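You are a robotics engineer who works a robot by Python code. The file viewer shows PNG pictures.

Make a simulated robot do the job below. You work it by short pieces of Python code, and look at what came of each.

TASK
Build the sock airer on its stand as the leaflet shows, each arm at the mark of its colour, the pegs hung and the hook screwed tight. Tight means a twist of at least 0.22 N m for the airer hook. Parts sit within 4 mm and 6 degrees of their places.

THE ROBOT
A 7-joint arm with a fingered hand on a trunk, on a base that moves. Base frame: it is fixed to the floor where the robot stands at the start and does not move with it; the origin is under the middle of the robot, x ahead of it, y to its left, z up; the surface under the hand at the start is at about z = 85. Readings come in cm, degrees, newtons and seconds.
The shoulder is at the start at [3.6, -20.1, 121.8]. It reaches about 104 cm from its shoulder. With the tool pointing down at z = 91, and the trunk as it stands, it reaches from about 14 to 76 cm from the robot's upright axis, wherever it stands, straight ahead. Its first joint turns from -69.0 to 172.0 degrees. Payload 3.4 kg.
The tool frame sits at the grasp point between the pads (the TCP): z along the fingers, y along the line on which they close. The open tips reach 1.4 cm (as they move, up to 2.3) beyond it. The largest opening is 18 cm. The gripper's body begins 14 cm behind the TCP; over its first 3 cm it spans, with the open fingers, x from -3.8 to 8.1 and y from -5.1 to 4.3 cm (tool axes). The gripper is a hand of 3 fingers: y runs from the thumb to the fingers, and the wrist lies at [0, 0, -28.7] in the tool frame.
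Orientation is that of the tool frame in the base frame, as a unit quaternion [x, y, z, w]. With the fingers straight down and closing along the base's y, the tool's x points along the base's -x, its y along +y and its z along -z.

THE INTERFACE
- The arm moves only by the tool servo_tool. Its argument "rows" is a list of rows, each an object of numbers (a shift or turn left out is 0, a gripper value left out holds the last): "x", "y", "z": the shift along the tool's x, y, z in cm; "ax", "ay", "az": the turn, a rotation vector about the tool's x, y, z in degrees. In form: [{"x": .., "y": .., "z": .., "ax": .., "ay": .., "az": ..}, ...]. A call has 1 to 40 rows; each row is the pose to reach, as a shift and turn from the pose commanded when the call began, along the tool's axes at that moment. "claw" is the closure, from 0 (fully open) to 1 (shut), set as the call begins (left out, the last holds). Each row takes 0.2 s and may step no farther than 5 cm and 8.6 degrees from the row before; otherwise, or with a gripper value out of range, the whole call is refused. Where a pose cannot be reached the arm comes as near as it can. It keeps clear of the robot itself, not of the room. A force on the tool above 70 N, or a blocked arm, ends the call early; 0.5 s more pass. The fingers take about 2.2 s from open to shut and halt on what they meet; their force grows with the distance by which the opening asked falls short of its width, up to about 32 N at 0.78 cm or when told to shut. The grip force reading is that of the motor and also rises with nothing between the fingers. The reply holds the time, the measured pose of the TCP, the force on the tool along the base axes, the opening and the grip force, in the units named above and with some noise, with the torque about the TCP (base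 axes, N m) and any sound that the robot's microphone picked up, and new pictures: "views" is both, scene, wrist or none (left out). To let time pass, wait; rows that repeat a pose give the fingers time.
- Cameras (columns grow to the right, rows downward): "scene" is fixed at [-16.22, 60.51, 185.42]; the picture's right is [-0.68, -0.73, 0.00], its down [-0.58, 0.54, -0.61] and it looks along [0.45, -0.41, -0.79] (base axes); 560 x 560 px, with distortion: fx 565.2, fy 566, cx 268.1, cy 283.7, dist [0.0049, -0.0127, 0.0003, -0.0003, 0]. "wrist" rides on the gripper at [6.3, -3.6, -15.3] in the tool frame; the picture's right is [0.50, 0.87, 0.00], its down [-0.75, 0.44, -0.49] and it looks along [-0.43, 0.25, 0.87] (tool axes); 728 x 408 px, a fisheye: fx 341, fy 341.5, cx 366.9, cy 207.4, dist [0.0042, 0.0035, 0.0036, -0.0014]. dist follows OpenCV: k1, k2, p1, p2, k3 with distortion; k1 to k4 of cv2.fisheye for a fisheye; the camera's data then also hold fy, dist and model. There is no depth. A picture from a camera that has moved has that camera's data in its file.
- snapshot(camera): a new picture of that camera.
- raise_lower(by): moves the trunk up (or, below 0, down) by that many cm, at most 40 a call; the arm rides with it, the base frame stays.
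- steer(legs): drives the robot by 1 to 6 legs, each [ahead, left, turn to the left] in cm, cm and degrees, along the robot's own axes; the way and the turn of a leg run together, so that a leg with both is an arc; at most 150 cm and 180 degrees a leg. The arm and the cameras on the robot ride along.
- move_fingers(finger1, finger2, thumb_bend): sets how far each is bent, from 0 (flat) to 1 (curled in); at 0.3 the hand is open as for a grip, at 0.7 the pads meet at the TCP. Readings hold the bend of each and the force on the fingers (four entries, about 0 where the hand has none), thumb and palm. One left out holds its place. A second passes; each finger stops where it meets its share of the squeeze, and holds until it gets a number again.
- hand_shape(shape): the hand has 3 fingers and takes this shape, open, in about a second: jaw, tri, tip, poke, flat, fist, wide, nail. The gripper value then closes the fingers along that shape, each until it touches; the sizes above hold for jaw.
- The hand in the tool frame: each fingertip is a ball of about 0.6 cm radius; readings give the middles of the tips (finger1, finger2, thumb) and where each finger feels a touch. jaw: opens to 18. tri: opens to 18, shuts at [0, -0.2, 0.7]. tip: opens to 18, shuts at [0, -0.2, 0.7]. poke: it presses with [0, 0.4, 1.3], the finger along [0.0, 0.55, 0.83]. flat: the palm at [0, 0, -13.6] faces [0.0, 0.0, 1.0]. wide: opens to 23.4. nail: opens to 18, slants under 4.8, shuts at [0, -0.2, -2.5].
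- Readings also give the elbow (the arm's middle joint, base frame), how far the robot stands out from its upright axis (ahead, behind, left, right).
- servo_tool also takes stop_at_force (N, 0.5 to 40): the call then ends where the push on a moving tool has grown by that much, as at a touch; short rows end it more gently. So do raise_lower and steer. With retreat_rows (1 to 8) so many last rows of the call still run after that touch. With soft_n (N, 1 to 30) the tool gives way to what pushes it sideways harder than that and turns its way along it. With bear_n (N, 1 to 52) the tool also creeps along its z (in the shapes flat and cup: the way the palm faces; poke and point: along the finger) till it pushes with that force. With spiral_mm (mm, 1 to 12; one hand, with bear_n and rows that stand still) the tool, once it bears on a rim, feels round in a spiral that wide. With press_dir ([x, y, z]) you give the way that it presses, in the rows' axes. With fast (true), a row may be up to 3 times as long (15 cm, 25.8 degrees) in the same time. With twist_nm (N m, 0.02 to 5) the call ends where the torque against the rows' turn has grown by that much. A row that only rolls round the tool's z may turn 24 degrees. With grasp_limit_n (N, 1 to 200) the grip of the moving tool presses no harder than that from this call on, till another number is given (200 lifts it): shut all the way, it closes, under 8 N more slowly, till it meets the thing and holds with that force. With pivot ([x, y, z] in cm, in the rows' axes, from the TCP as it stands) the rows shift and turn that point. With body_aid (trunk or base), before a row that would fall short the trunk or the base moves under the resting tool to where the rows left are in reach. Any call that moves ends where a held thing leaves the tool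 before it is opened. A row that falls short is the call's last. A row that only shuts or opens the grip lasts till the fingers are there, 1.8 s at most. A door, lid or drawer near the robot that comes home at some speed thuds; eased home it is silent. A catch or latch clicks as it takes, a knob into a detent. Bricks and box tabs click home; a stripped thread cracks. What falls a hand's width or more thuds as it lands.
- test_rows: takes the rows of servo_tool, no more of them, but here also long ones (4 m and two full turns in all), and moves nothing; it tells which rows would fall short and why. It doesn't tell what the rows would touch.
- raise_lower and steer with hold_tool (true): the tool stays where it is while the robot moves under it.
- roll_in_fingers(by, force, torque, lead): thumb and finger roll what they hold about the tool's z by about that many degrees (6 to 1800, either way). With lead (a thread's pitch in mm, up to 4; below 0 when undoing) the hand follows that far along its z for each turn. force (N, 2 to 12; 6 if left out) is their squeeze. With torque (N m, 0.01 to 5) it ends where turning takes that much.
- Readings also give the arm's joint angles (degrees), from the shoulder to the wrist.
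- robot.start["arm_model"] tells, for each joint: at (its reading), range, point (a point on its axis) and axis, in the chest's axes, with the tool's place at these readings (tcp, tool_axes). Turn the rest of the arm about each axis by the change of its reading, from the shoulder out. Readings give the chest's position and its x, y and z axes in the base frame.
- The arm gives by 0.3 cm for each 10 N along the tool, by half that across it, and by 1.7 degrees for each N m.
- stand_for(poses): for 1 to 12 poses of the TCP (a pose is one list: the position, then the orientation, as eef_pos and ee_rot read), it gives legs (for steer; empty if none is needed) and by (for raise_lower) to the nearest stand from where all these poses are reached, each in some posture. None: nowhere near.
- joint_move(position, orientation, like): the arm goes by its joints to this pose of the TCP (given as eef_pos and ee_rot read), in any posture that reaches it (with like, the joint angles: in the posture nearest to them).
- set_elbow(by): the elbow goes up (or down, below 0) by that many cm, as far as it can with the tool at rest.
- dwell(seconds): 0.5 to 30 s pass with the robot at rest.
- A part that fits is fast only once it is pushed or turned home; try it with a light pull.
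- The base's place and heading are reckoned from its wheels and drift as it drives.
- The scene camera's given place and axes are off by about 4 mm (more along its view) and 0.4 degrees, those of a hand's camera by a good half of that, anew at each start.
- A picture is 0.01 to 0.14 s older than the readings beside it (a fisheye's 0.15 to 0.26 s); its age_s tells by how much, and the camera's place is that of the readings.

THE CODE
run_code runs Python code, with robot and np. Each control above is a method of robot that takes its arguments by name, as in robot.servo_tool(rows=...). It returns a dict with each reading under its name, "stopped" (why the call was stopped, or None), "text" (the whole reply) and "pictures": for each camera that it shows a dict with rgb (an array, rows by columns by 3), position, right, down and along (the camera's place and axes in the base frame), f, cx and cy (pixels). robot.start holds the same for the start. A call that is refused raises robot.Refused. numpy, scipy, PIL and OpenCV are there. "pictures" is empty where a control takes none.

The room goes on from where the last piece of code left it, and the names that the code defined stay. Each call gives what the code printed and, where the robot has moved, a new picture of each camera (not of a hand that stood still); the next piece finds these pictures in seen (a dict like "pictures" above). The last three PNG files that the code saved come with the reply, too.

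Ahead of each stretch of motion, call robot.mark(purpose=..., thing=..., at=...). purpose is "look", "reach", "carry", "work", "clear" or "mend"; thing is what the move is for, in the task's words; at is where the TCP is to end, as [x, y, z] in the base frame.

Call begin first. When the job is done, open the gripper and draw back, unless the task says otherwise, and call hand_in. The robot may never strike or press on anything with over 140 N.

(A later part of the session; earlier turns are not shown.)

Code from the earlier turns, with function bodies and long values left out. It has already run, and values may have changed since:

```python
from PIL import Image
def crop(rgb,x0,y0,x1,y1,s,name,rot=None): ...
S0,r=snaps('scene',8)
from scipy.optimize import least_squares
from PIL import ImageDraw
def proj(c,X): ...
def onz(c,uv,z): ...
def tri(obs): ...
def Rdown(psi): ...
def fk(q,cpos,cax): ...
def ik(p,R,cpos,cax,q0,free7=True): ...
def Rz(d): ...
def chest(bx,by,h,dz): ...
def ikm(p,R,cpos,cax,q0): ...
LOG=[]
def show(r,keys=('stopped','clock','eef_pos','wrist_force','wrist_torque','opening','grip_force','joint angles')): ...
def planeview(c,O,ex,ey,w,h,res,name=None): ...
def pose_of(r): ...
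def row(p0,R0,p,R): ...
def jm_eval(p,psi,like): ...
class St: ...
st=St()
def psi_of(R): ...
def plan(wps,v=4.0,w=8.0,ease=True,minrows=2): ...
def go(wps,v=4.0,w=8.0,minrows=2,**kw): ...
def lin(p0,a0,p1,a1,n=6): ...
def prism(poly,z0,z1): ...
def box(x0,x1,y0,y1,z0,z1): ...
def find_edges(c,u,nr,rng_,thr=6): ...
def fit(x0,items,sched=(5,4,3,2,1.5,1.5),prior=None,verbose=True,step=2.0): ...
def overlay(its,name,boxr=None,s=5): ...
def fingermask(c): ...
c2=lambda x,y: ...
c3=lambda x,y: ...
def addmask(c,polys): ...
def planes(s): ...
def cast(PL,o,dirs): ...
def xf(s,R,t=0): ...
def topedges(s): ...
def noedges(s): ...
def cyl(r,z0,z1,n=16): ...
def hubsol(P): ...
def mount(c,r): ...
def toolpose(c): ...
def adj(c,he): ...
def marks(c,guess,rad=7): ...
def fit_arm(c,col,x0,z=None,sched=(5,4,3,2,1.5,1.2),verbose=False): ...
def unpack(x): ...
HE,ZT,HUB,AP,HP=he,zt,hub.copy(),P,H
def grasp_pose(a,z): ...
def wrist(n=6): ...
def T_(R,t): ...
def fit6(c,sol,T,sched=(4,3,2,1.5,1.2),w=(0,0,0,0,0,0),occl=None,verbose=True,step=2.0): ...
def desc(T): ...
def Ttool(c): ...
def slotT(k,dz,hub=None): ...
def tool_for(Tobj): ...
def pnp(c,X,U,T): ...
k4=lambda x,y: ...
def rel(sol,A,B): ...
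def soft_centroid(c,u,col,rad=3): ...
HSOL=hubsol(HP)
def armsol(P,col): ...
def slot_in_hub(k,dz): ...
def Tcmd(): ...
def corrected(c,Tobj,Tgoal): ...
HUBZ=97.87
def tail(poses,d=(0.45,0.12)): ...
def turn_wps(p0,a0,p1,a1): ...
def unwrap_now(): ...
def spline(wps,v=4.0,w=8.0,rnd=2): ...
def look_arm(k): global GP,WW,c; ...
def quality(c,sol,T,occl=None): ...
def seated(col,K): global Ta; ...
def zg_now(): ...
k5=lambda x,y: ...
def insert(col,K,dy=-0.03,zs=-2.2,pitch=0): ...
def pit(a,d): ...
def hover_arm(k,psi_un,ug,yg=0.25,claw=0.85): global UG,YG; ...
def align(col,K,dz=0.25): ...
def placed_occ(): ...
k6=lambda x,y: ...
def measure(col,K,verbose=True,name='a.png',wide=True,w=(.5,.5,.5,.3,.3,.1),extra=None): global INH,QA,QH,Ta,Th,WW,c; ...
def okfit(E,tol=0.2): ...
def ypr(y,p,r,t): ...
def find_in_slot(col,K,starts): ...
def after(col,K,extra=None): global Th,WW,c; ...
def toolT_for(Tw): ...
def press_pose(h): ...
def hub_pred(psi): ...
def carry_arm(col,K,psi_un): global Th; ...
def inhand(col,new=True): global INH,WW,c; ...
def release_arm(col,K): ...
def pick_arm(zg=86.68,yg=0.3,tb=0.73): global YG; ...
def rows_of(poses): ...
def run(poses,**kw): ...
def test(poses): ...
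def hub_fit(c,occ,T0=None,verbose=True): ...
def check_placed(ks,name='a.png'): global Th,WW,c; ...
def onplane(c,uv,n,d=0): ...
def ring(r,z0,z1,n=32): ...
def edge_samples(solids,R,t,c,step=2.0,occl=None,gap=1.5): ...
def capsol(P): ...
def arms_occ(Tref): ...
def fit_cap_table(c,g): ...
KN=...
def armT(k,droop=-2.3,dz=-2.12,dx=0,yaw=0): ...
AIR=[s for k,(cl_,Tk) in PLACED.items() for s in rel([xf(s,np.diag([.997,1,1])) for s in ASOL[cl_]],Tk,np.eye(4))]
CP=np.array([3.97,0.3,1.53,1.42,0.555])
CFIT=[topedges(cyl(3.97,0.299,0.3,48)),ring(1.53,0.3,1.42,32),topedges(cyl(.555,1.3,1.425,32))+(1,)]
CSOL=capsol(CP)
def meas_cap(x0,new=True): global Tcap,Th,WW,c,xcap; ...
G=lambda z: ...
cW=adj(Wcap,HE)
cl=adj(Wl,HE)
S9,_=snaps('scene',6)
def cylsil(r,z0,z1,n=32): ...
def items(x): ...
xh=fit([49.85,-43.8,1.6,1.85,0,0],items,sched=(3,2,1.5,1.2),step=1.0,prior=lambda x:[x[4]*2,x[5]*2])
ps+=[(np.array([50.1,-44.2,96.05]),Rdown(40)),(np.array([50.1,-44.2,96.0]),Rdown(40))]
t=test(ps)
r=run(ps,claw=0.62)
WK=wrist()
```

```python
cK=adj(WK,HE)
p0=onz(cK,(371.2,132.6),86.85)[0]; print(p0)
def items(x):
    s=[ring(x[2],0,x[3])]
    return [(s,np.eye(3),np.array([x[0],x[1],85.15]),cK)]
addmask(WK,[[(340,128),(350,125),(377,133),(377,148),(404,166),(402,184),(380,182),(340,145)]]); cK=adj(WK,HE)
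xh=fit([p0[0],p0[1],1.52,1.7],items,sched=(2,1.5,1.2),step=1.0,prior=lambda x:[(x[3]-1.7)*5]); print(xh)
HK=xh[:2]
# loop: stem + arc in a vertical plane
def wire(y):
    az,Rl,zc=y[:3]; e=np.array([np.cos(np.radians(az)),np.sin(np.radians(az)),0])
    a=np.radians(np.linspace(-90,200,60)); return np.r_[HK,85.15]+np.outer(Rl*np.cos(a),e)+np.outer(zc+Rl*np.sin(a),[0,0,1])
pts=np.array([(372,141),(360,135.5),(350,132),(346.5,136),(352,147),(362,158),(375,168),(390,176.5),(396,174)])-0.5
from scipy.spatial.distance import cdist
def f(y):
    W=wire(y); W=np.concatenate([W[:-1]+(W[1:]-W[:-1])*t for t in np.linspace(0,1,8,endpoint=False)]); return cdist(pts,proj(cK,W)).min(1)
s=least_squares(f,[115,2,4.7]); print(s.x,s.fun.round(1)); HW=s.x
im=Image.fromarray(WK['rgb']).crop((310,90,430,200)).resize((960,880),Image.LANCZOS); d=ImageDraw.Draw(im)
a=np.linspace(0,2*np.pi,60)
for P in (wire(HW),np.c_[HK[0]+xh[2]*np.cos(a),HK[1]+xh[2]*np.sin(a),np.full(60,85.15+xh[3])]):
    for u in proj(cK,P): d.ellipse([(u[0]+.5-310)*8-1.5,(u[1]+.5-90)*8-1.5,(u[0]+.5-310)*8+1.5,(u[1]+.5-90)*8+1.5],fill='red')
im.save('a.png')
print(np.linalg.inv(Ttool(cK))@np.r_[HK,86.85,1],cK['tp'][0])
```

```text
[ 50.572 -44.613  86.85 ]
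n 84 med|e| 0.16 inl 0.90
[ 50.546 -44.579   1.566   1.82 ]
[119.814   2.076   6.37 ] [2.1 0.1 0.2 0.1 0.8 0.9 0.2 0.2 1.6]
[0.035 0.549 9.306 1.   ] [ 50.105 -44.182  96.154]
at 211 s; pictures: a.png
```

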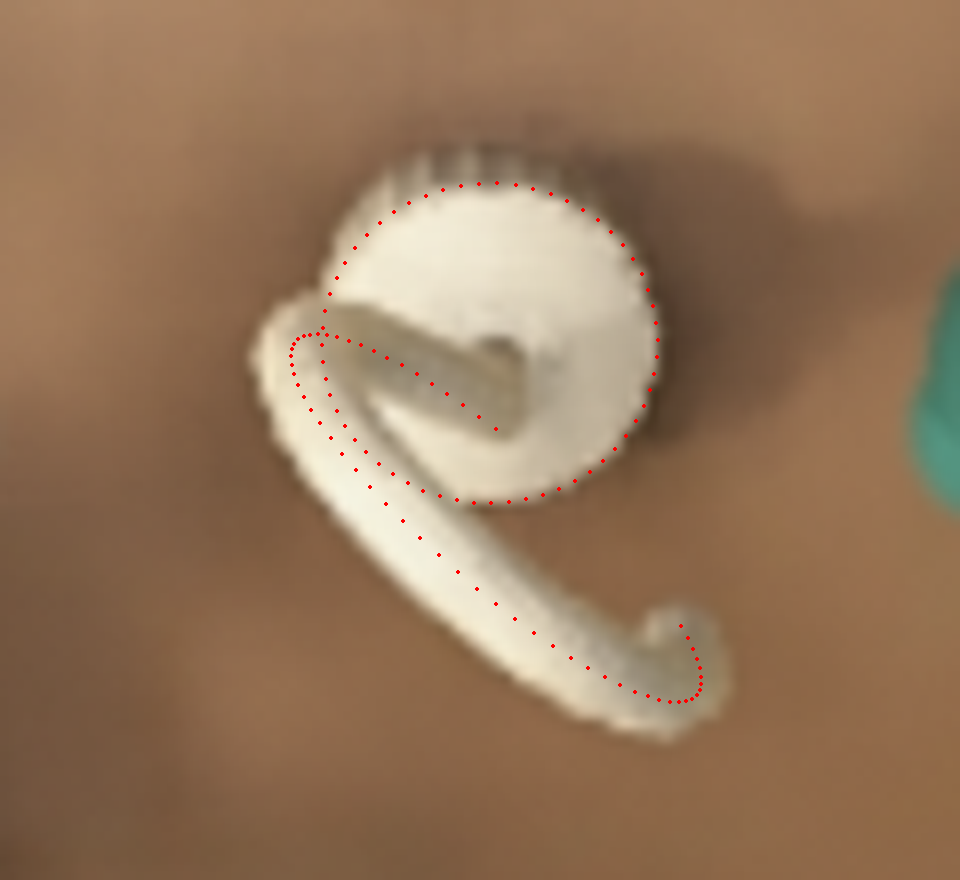

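```python
P=np.array([50.32,-44.37])
ps=[(np.r_[P,z],Rdown(40)) for z in (95.0,93,90.5,88.5,87.4,87.0,86.92,86.9)]
r=run(ps,stop_at_force=6); show(r)
WK2=wrist(); cK2=adj(WK2,HE)
crop(WK2['rgb'],260,100,480,300,5,'a.png')
print(np.linalg.inv(Ttool(cK2))@np.r_[HK,86.97,1],proj(cK2,np.array([np.r_[HK,86.97]])))
```

```text
{'stopped': None, 'clock': 215.8, 'eef_pos': [50.33, -44.36, 86.95], 'wrist_force': [-0.4, 0.1, -0.8], 'wrist_torque': [-0.02, -0.05, -0.02], 'opening': 6.87, 'grip_force': 0.0, 'joint angles': [88.6, 58.0, -91.6, 86.7, -92.6, 84.1, -101.4]} psi 39.77 tiltz [0.32 0.12]
[0.048 0.362 0.164 1.   ] [[369.978 182.79 ]]
at 216 s; pictures: scene, wrist, a.png
```

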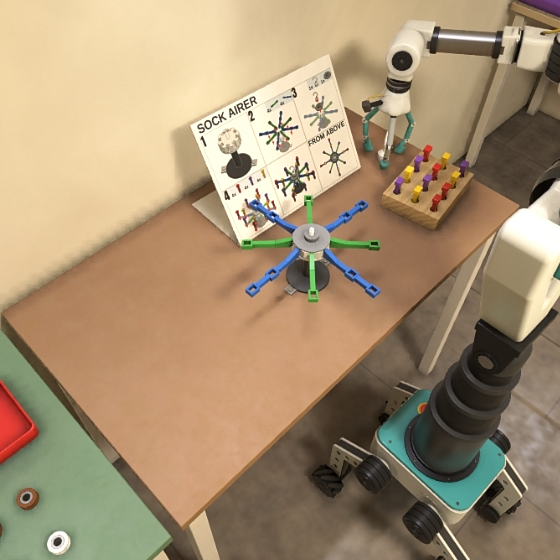

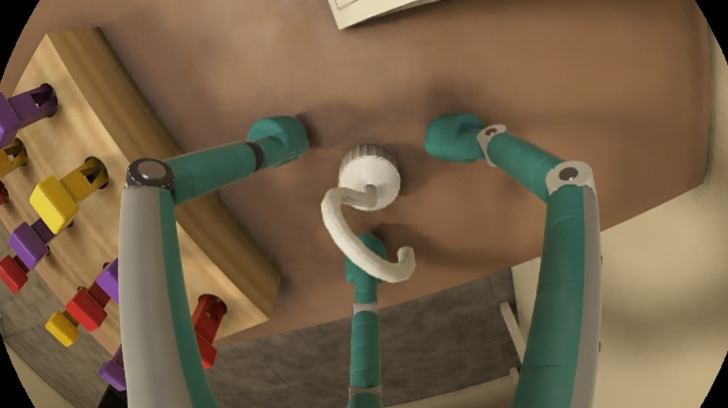

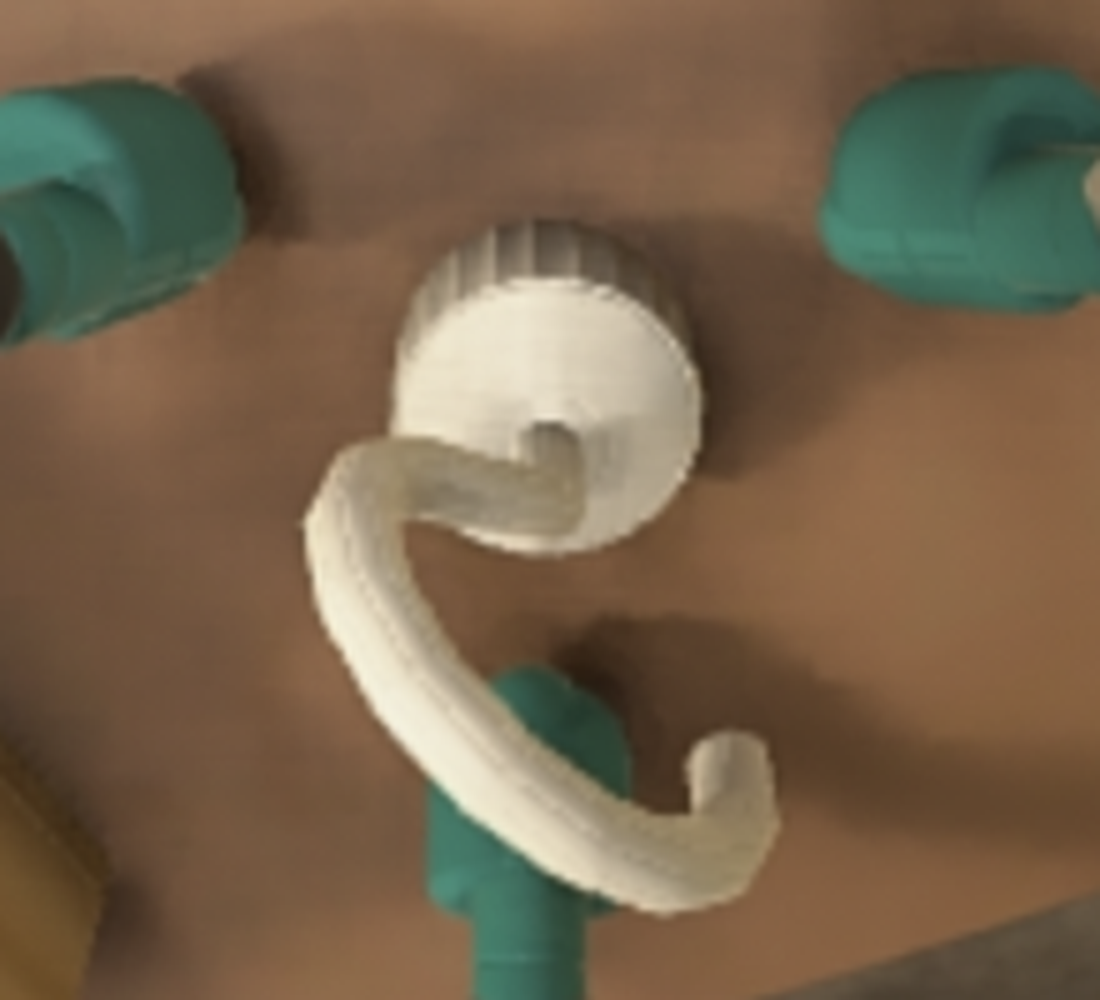

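```python
r=run([(np.r_[P,86.78],Rdown(40))]*6,claw=1.0,grasp_limit_n=10); print(r['text'])
WK3=wrist(); crop(WK3['rgb'],260,100,480,300,5,'a.png')
```

```text
clock: 217.5
eef_pos: [50.29, -44.33, 86.91]
ee_rot: [0.94, 0.34, 0.003, 0.0]
wrist_force: [-0.8, 0.3, 0.4]
mean force: [0.01, -0.01, -0.05]
wrist_torque: [0.02, 0.01, 0.0]
opening: 2.83
grip_force: 4.2
shape: jaw
bend: [0.64, 0.63, 0.64]
finger forces: [1.3, 1.2, 0.0, 0.0, 1.4, 0.0]
fingertips: [[1.84, 1.02, 0.76], [-1.88, 1.08, 0.69], [-0.02, -1.98, 0.71]]
touch: [[1.35, 0.78, 0.82], [-1.47, 0.85, 0.67], [0.01, -1.55, 0.69]]
joint angles: [88.5, 58.0, -91.6, 86.8, -92.6, 84.1, -101.3]
elbow: [20.09, -63.87, 119.63]
joints allow a turn about the tool's z of: [270.0, -70.0]
trunk travel left (down, up): [-32.3, 22.0]
robot x, y, heading: [-5.89, -12.14, -0.6]
stands out: [64.1, 27.5, 27.0, 58.7]
chest position: [-3.91, -12.97, 121.69]
chest axes: [[0.9984, -0.0086, -0.0562], [0.0089, 0.9999, 0.0052], [0.0561, -0.0057, 0.9984]]
at 218 s; pictures: scene, wrist, a.png
```

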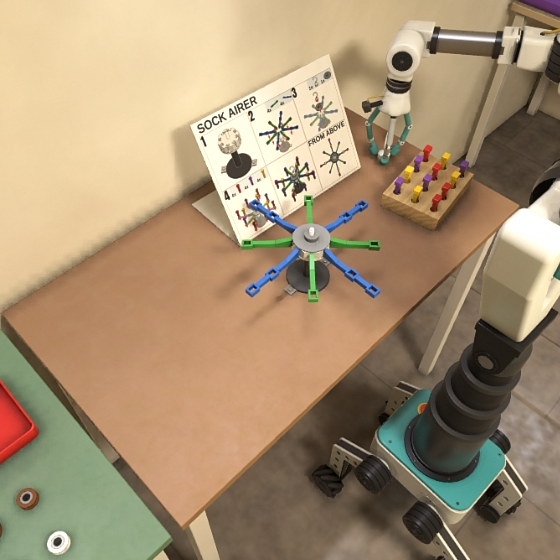

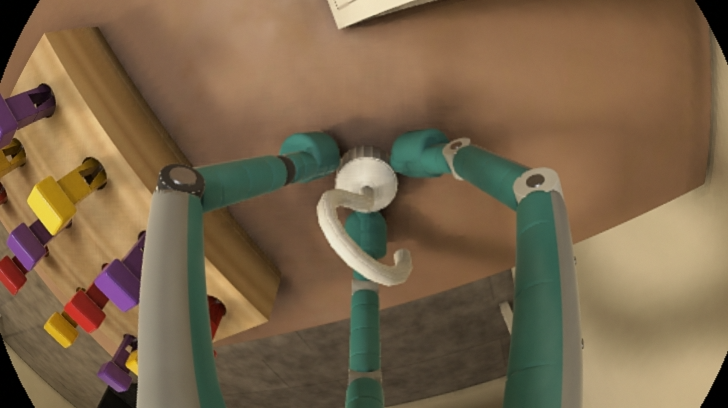

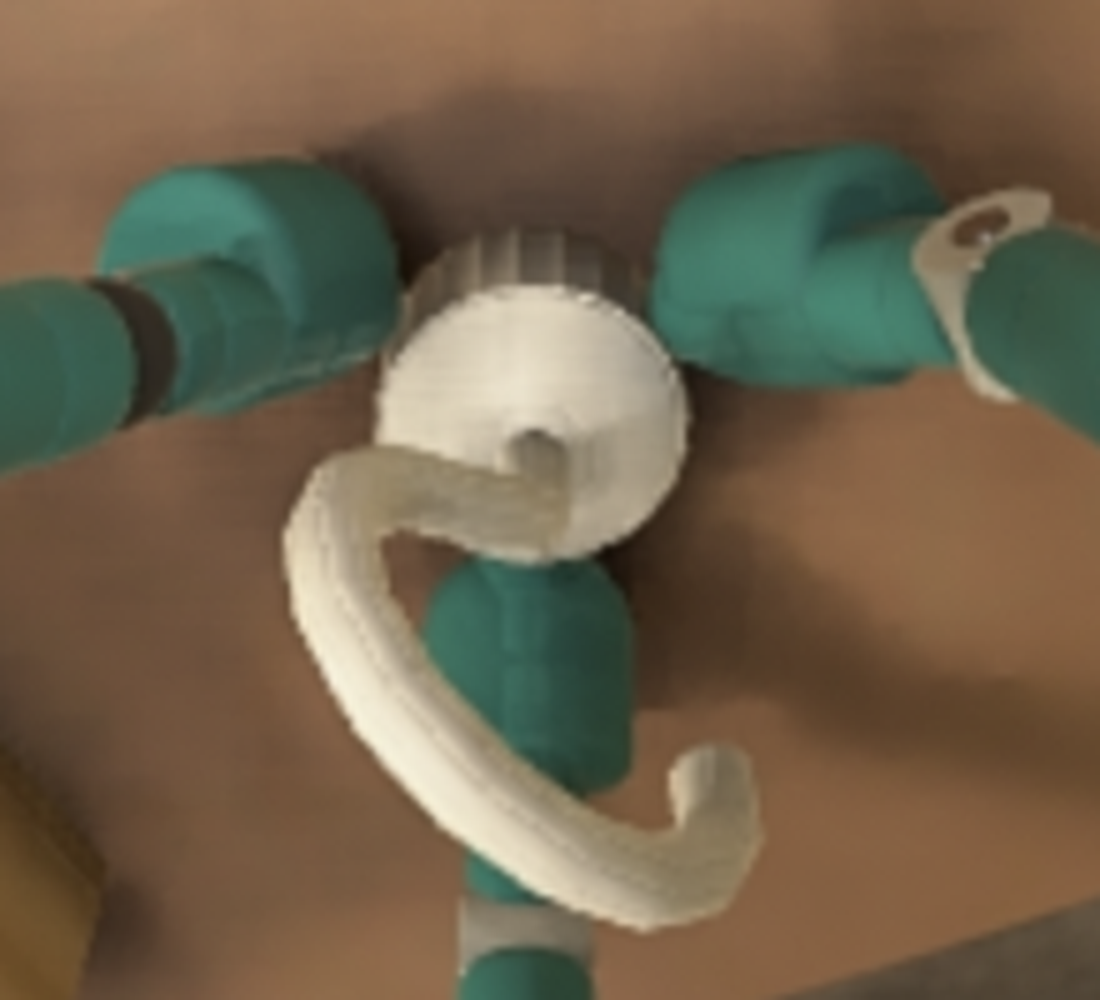

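```python
q=robot.snapshot(camera='wrist'); print({k:q.get(k) for k in ('clock','opening','grip_force','finger forces','fingertips')})
HMASK=[[(316,205),(324,188),(345,188),(362,185),(376,185),(376,212),(342,212),(350,235),(385,262),(395,247),(414,247),(414,285),(385,290),(340,262),(318,230)]]
def hook_in_hand(W,x0=(0,.3,-0.05),fixr=True,name='a.png'):
    addmask(W,HMASK); c=adj(W,HE); Tt=Ttool(c)
    def items(x):
        T=Tt@ypr(0,x[3],180+x[4],x[:3]); return [([ring(x[5],-1.8,0)],T[:3,:3],T[:3,3],c)]
    x=fit(np.r_[x0,0,0,1.56],items,sched=(3,2,1.5,1.2),step=1.0,prior=lambda x:[(x[2]-x0[2])*3,x[3]*1,x[4]*1,(x[5]-1.56)*(20 if fixr else 0)])
    overlay(items(x),name,(310,120,430,240),8); return x
x=hook_in_hand(WK2,(0.05,.36,0.16),False); print('before grip',x)
x=hook_in_hand(WK3); print('gripped',x); print(Ttool(adj(WK3,HE))[:3,3])
for l in LOG[-14:]: print(l['clock'],l['opening'],l['grip_force'],l['finger forces'])
```

```text
{'clock': None, 'opening': None, 'grip_force': None, 'finger forces': None, 'fingertips': None}
n 159 med|e| 0.15 inl 0.93
before grip [-0.03   0.355  0.191 -0.156  0.172  1.553]
n 123 med|e| 0.15 inl 0.94
gripped [-0.102  0.232  0.005 -0.184  0.705  1.547]
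[ 50.239 -44.302  87.102]
190.4 8.04 0.1 [0.1, 0.1, 0.0, 0.0, 0.0, 0.0]
191.5 8.04 0.0 [0.0, 0.0, 0.0, 0.1, 0.0, 0.0]
192.7 4.8 0.1 [0.0, 0.0, 0.0, 0.0, 0.0, 0.0]
194.6 4.85 0.1 [0.3, 0.2, 0.1, 0.1, 0.0, 0.1]
195.1 4.88 0.1 [0.0, 0.0, 0.0, 0.0, 0.1, 0.0]
196.5 2.87 9.7 [8.9, 8.3, 0.0, 0.1, 8.6, 0.1]
200.8 2.88 10.5 [10.6, 9.8, 0.0, 0.0, 7.2, 0.1]
202.1 2.77 10.0 [10.5, 10.0, 0.0, 0.0, 6.5, 0.1]
204.9 2.8 10.3 [10.6, 10.2, 0.0, 0.0, 6.6, 0.1]
206.2 4.93 0.0 [0.0, 0.0, 0.0, 0.0, 0.0, 0.0]
207.4 4.93 0.1 [0.0, 0.1, 0.1, 0.0, 0.0, 0.0]
211.4 6.87 0.1 [0.1, 0.1, 0.0, 0.1, 0.0, 0.1]
215.8 6.87 0.0 [0.1, 0.0, 0.1, 0.0, 0.0, 0.1]
217.5 2.83 4.2 [1.3, 1.2, 0.0, 0.0, 1.4, 0.0]
at 218 s; pictures: a.png
```

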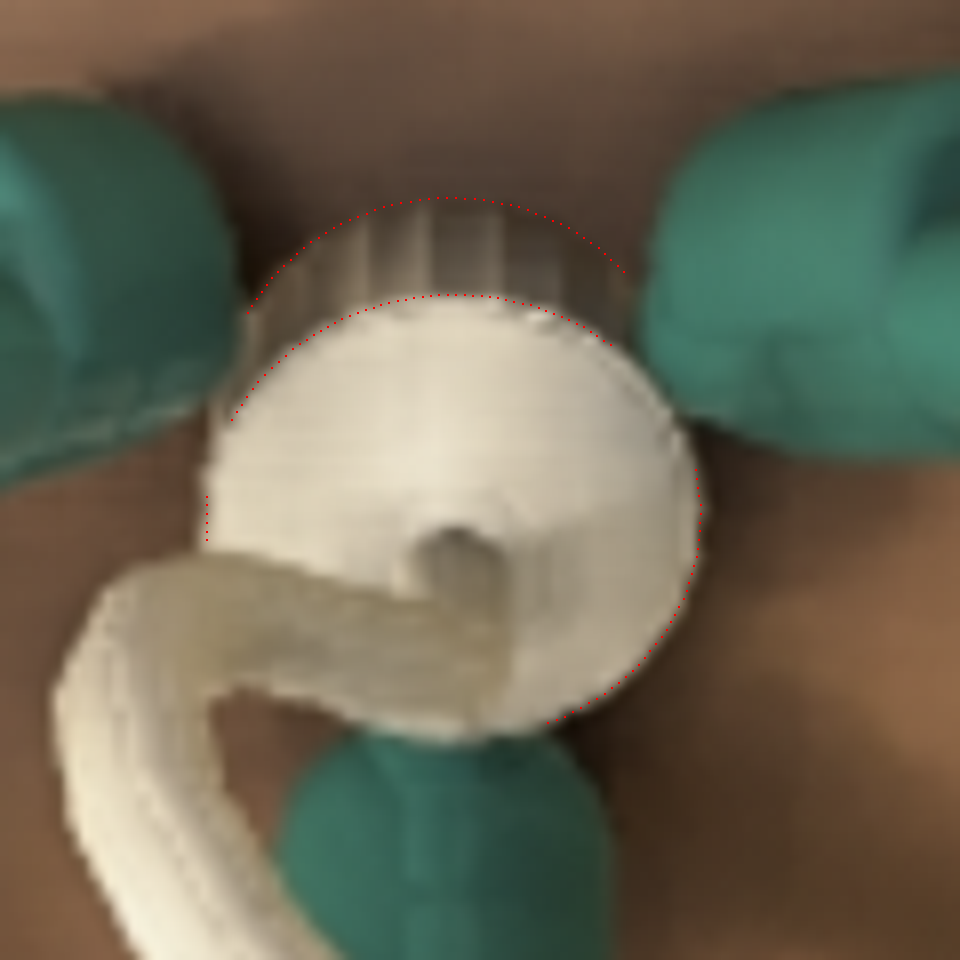

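```python
robot.mark(purpose='carry',thing='hook',at=[35.5,-0.45,102.7])
p0=np.r_[P,86.78]
ps=[(p0+[0,0,d],Rdown(40)) for d in (0.15,0.6,1.6)]
sp,sR=st.p,st.R; st.p,st.R=ps[-1]
ps+=spline([((49.3,-42.5,95.5),Rdown(52)),((44,-27,104.5),Rdown(95)),((36.2,-2.5,106),Rdown(150)),((35.5,-0.45,103.9),Rdown(155))],v=4,w=8)
st.p,st.R=sp,sR
ps+=[(np.array([35.5,-0.45,z]),Rdown(155)) for z in (103.65,103.6)]
print(len(ps),test(ps))
if test(ps)=='every row is in reach':
    r=run(ps); show(r); print(r['finger forces'],r['fingertips'])
    WS=wrist(); crop(WS['rgb'],260,70,480,300,5,'a.png')
```

```text
21 every row is in reach
{'stopped': None, 'clock': 222.1, 'eef_pos': [35.56, -0.2, 103.85], 'wrist_force': [-0.3, 0.7, 0.4], 'wrist_torque': [-0.03, 0.03, 0.0], 'opening': 2.92, 'grip_force': 10.1, 'joint angles': [102.0, 8.9, -83.5, 93.5, -81.3, 97.0, -159.4]} psi 154.71 tiltz [0.41 0.26]
[9.2, 8.6, 0.0, 0.0, 8.4, 0.1] [[1.6, 0.92, 0.71], [-1.75, 0.97, 0.67], [0.01, -1.91, 0.6]]
at 222 s; pictures: scene, wrist, a.png
```

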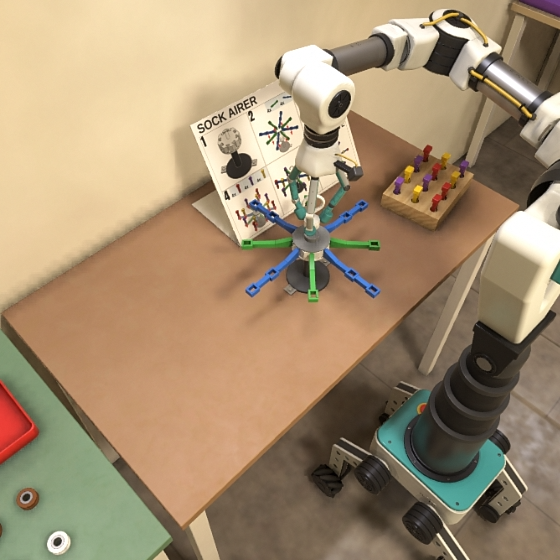

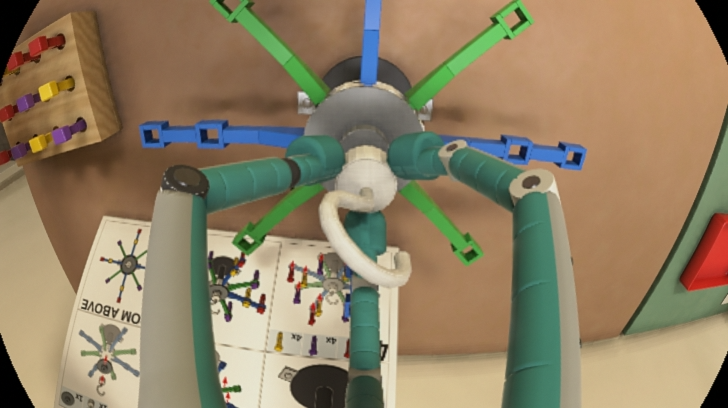

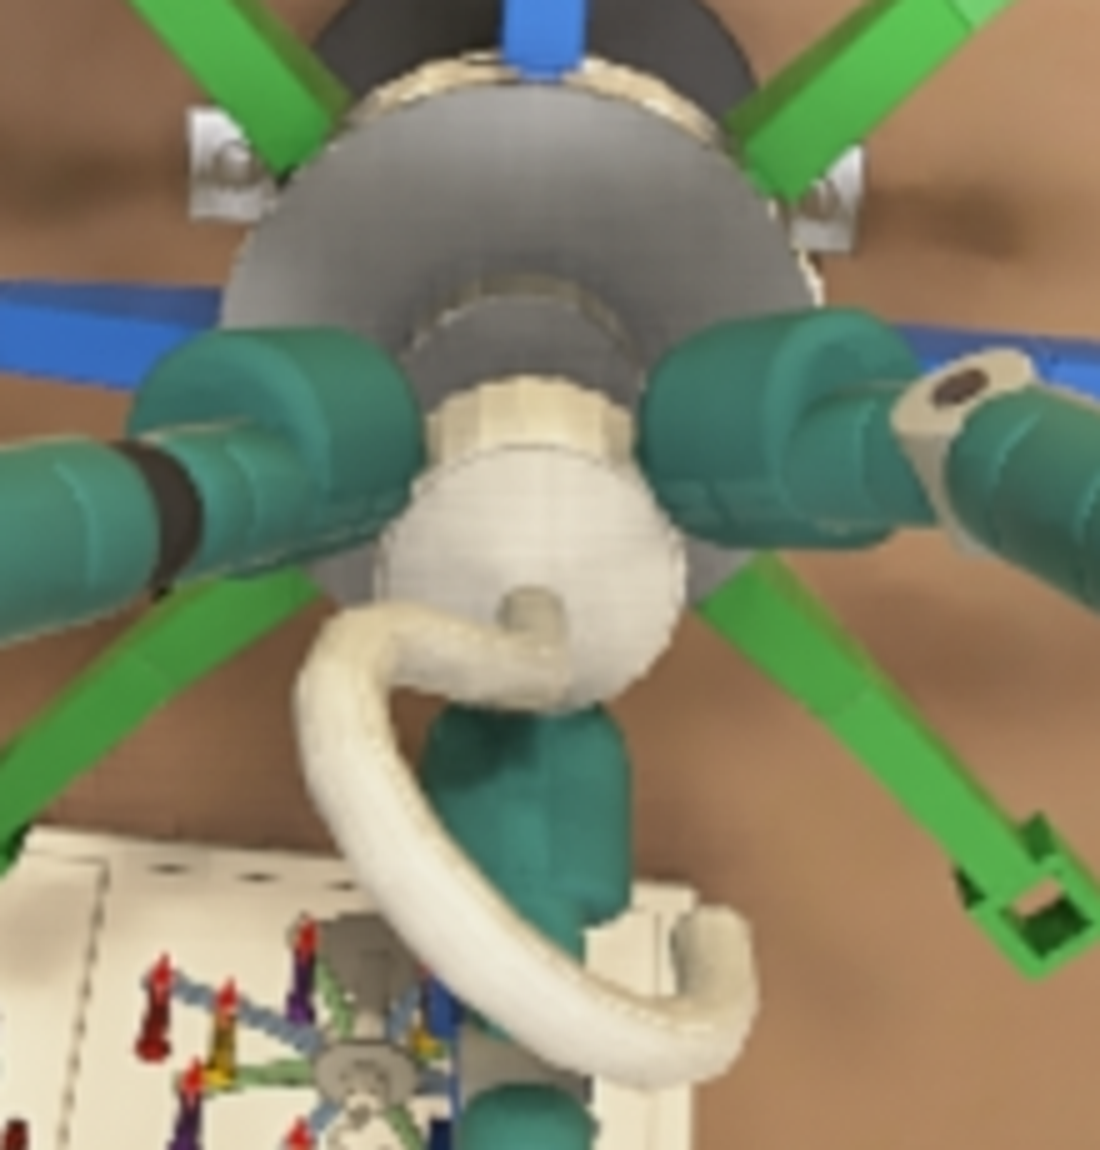

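```python
def capT(Th): return Th
print([ (s[0][:,2].min(),s[0][:,2].max(),np.abs(s[0][:,0]).max()) for s in CSOL],[ (s[0][:,2].min(),s[0][:,2].max(),np.abs(s[0][:,0]).max(),len(s[2])) for s in CFIT],CP)
def meas_hook(W,x0,T0,hmask=True):
    addmask(W,KN)
    if hmask: addmask(W,HMASK)
    c=adj(W,HE); Tt=Ttool(c)
    def items(x):
        T=Tt@ypr(0,x[3],180+x[4],x[:3]); return [([ring(1.55,-1.8,0)],T[:3,:3],T[:3,3],c)]
    x=fit(x0,items,sched=(3,2,1.5,1.2),step=1.0,prior=lambda x:[(x[2]-x0[2])*5,x[3]*1,x[4]*1]); print('hook in hand',x)
    it=items(x)[0]; Tk=T_(it[1],it[2])
    oc=rel(it[0],Tk,T0)
    best=None
    for d in ((0,0),(.3,0),(-.3,0),(0,.3),(0,-.3)):
        T=T_(T0[:3,:3],T0[:3,3]+[d[0],d[1],0])
        T=fit6(c,AIR+CSOL,T,occl=oc+[noedges(s) for s in HSOL],sched=(5,4,3,2,1.5,1.2),w=(0,0,0,1,1,0),verbose=False); q=quality(c,AIR+CSOL,T,oc+HSOL)
        if best is None or q>best[0]: best=(q,T)
        if q>0.85: break
    q,T=best; print('airer',desc(T),'q',q)
    Tb=Tk@T_(np.eye(3),[0,0,-1.8]); E=np.linalg.inv(T)@Tb; print('hook bottom in hub frame',desc(E))
    overlay([it,(AIR+CSOL,T[:3,:3],T[:3,3],c,oc+HSOL)],'b.png',(130,0,600,280),3)
    overlay([it,(AIR+CSOL,T[:3,:3],T[:3,3],c,oc+HSOL)],'c.png',(295,75,435,225),7)
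    return c,x,Tb,T,E
c,xk,Tb,Th1,E=meas_hook(WS,np.array([-.1,.23,0.0,0,0]),T_(Rz(.9),[35.6,-.45,HUBZ]))
```

```text
[(np.float64(0.0), np.float64(0.3), np.float64(3.97)), (np.float64(0.3), np.float64(1.42), np.float64(1.53)), (np.float64(1.3199999999999998), np.float64(1.4249999999999998), np.float64(0.555))] [(np.float64(0.299), np.float64(0.3), np.float64(3.97), 48), (np.float64(0.3), np.float64(1.42), np.float64(1.53), 64), (np.float64(1.3), np.float64(1.425), np.float64(0.555), 32)] [3.97  0.3   1.53  1.42  0.555]
n 106 med|e| 0.19 inl 0.93
hook in hand [-0.163  0.223 -0.044  0.586  1.155]
airer pos [35.782 -0.179 97.836] yaw 0.94 pitch 0.08 roll 0.09 q 0.8814814814814815
hook bottom in hub frame pos [0.066 0.054 4.132] yaw 153.74 pitch -0.30 roll 0.89
at 222 s; pictures: b.png, c.png
```

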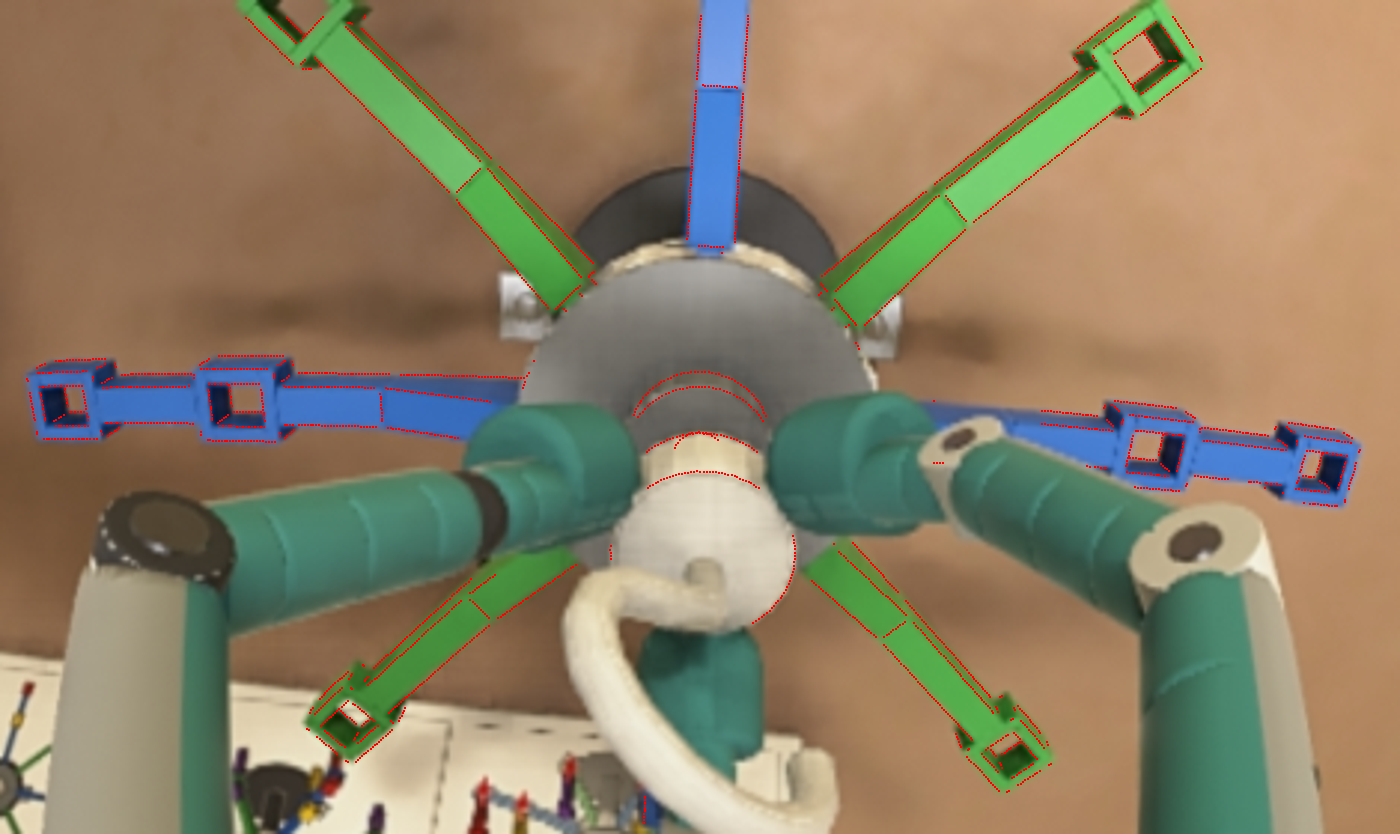

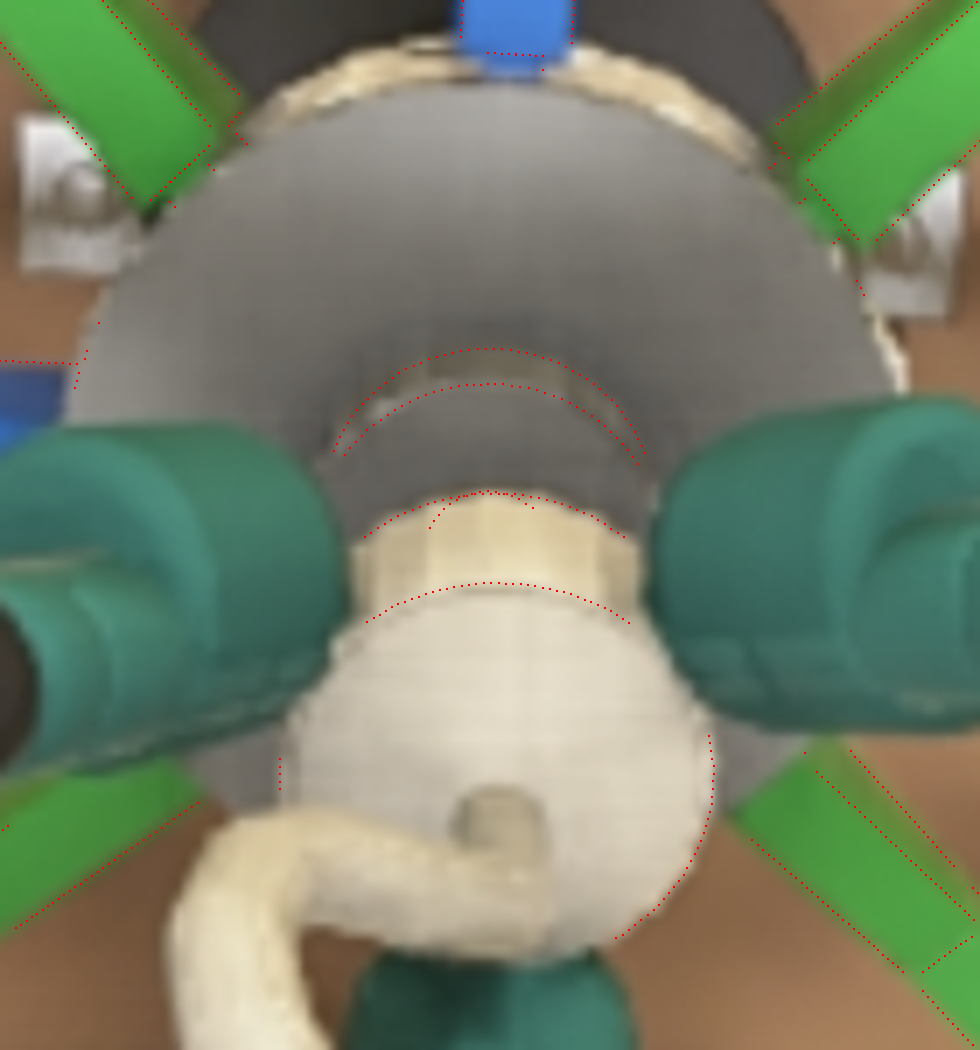

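```python
Pc=st.p[:2]+np.array([-0.066,-0.054]); z0=st.p[2]
ps=[(np.r_[Pc,z0-d],Rdown(155)) for d in (0.3,0.7,0.95,1.1,1.25,1.4,1.55,1.7,1.85)]
r=run(ps,stop_at_force=3); print(r['text'])
WS2=wrist(); c,xk,Tb,Th1,E=meas_hook(WS2,xk,Th1)
```

```text
STOPPED stopped in row 9: the force on the tool changed by as much as was asked; the commanded pose now lies on the row's line, as far along as the tool got
clock: 224.9
eef_pos: [35.5, -0.39, 101.8]
ee_rot: [0.221, 0.975, 0.0, -0.001]
wrist_force: [-0.8, 0.8, -0.8]
wrist_torque: [0.01, 0.0, -0.04]
opening: 2.9
grip_force: 9.7
shape: jaw
bend: [0.65, 0.64, 0.64]
finger forces: [9.3, 8.8, 0.0, 0.1, 7.8, 0.1]
fingertips: [[1.65, 0.98, 0.69], [-1.75, 0.97, 0.67], [0.01, -1.91, 0.6]]
touch: [[1.26, 0.83, 0.68], [-1.55, 0.75, 0.64], [0.0, -1.49, 0.56]]
joint angles: [100.5, 9.1, -84.6, 94.1, -82.4, 96.1, -159.3]
elbow: [35.87, -35.73, 126.51]
joints allow a turn about the tool's z of: [360.0, -10.0]
trunk travel left (down, up): [-32.1, 22.2]
robot x, y, heading: [-5.89, -12.14, -0.6]
stands out: [52.3, 27.6, 27.0, 29.2]
chest position: [-3.73, -12.51, 121.43]
chest axes: [[0.9982, -0.0088, -0.0588], [0.0089, 1.0, 0.0015], [0.0588, -0.002, 0.9983]]
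stopped in row 9: the force on the tool changed by as much as was asked; the commanded pose now lies on the row's line, as far along as the tool got
n 107 med|e| 0.16 inl 0.99
hook in hand [-0.151  0.234 -0.012  0.839  0.582]
airer pos [35.764 -0.323 97.868] yaw 0.78 pitch 0.14 roll 0.05 q 0.8872093023255814
hook bottom in hub frame pos [-0.013 -0.022  2.173] yaw 153.73 pitch -0.79 roll 0.63
at 225 s; pictures: scene, wrist, b.png, c.png
```

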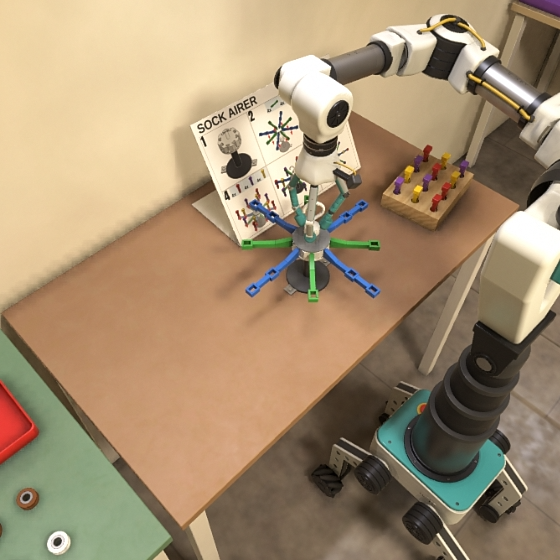

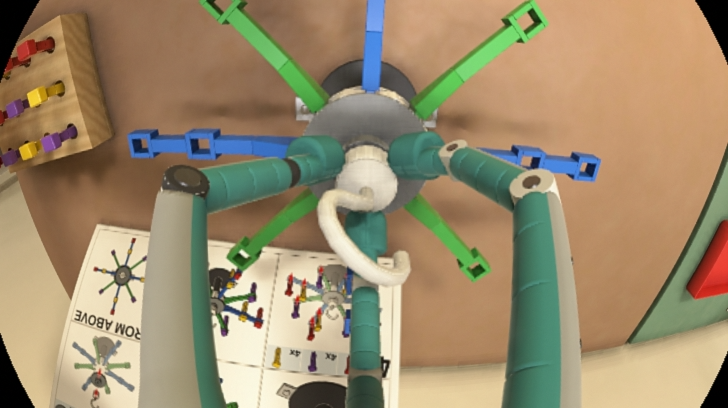

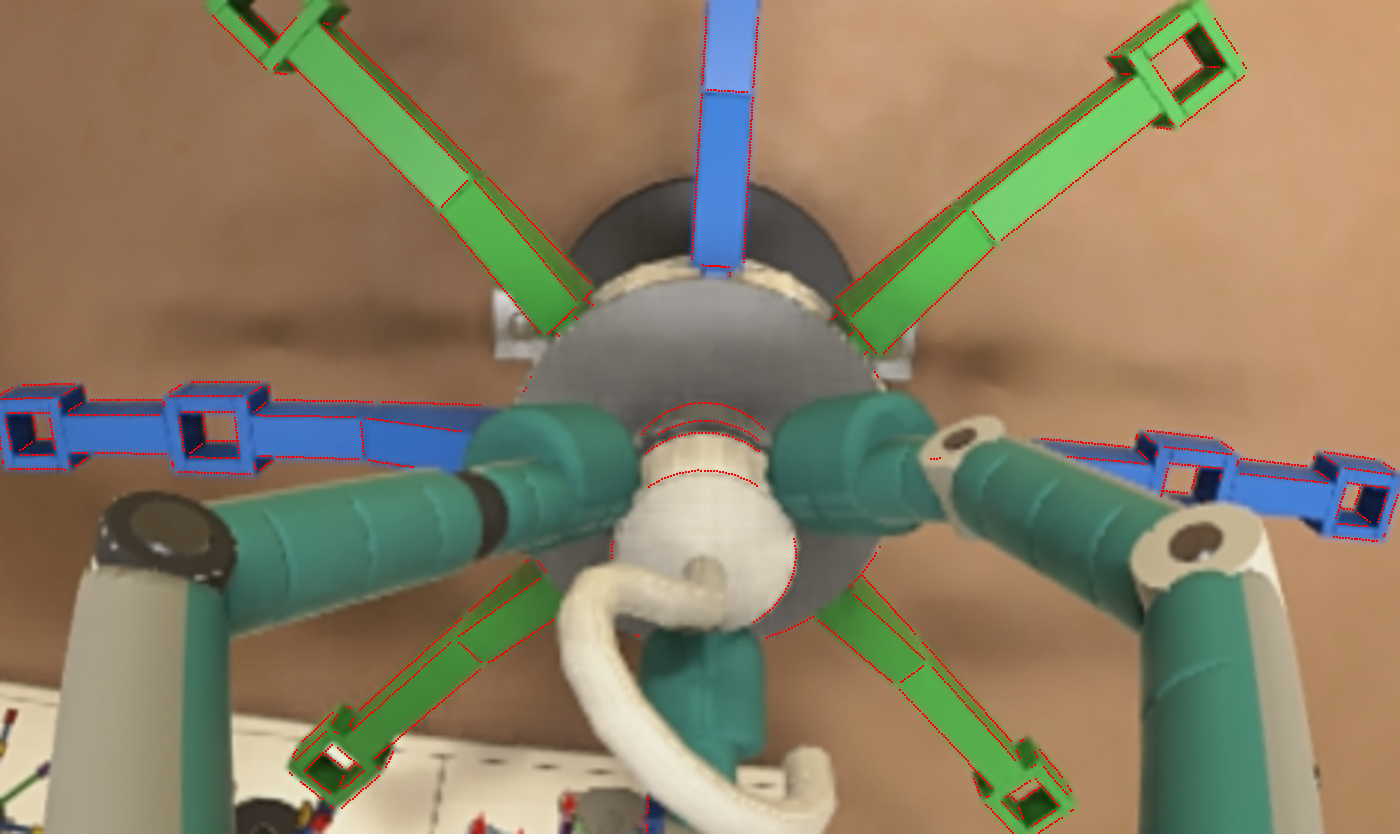

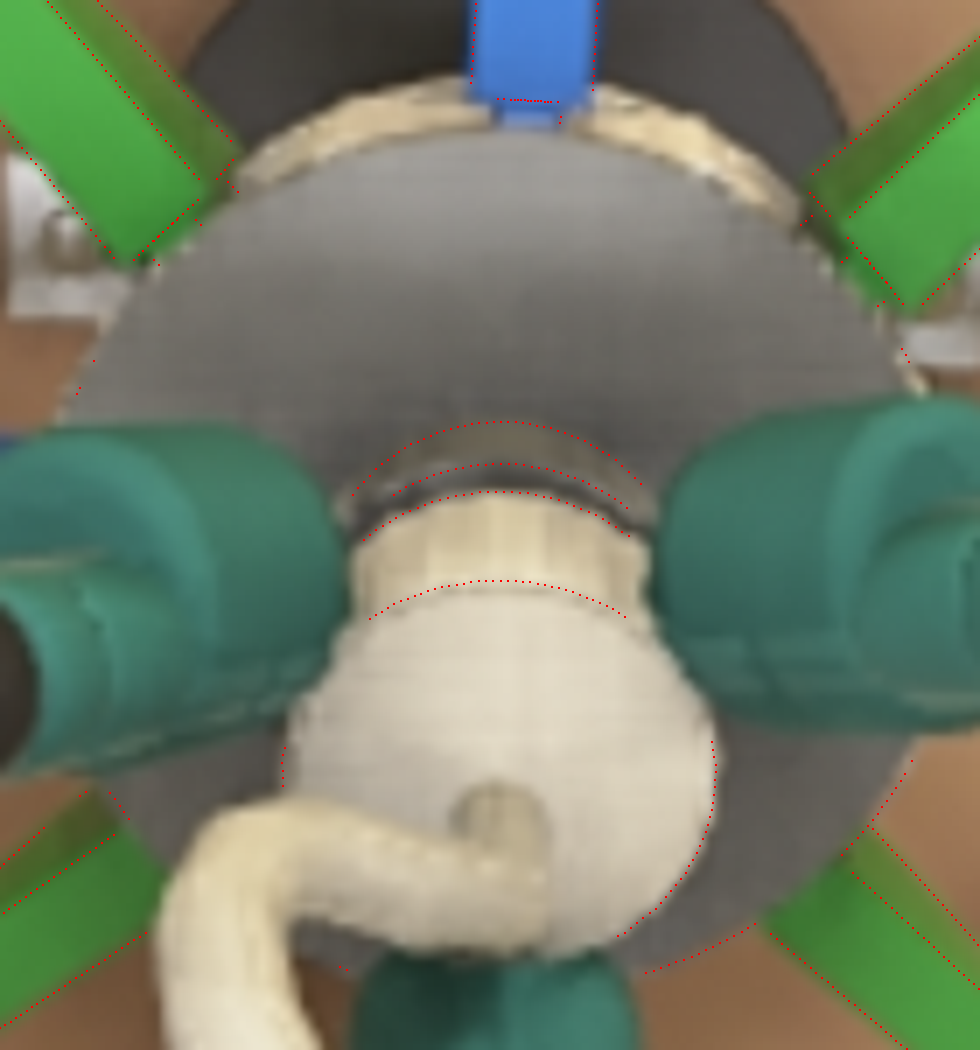

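```python
robot.mark(purpose='work',thing='hook',at=[35.5,-0.4,101.1])
def centre(r):
    F=np.array(r['fingertips'])[:,:2]; A=2*(F[1:]-F[0]); b=(F[1:]**2).sum(1)-(F[0]**2).sum(); return np.linalg.solve(A,b)
def roll(deg,step=23,**kw):
    n=int(np.ceil(abs(deg)/step+1)) if abs(deg)>step else 2
    wt=np.ones(n); wt[0]=wt[-1]=0.5; a=np.cumsum(wt)/wt.sum()*deg
    r=robot.servo_tool(rows=[{'az':float(x)} for x in a],**kw); st.r=r; LOG.append(r); st.p,st.R=pose_of(r); return r
pv=centre(st.r); print(pv)
z1=st.r['eef_pos'][2]
try:
    r=roll(320,bear_n=3,twist_nm=0.15,pivot=[float(pv[0]-.02),float(pv[1]-.02),0.])
except robot.Refused as e:
    print('refused',e); r=roll(320,bear_n=3,twist_nm=0.15)
print(r['text']); print('sank',z1-r['eef_pos'][2])
WS3=wrist(); crop(WS3['rgb'],260,70,480,300,5,'a.png')
```

```text
[-0.047  0.033]
clock: 228.8
eef_pos: [35.6, -0.37, 101.67]
ee_rot: [-0.127, 0.992, -0.001, 0.0]
wrist_force: [0.7, -0.4, 2.4]
wrist_torque: [0.03, -0.01, 0.03]
opening: 2.89
grip_force: 10.2
shape: jaw
bend: [0.65, 0.64, 0.63]
finger forces: [8.4, 9.6, 0.0, 0.0, 8.7, 0.0]
fingertips: [[1.7, 0.87, 0.66], [-1.75, 0.97, 0.67], [0.01, -1.91, 0.6]]
touch: [[1.36, 0.66, 0.68], [-1.53, 0.81, 0.74], [-0.08, -1.5, 0.68]]
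joint angles: [115.0, 8.8, -101.7, 94.8, -69.1, 80.8, 156.9]
elbow: [33.49, -35.36, 135.16]
joints allow a turn about the tool's z of: [50.0, -330.0]
trunk travel left (down, up): [-32.1, 22.2]
robot x, y, heading: [-5.89, -12.14, -0.6]
stands out: [52.2, 27.7, 27.0, 29.5]
chest position: [-3.76, -12.53, 121.43]
chest axes: [[0.9982, -0.0088, -0.0586], [0.0089, 1.0, 0.0017], [0.0586, -0.0022, 0.9983]]
sank 0.12999999999999545
at 229 s; pictures: scene, wrist, a.png
```

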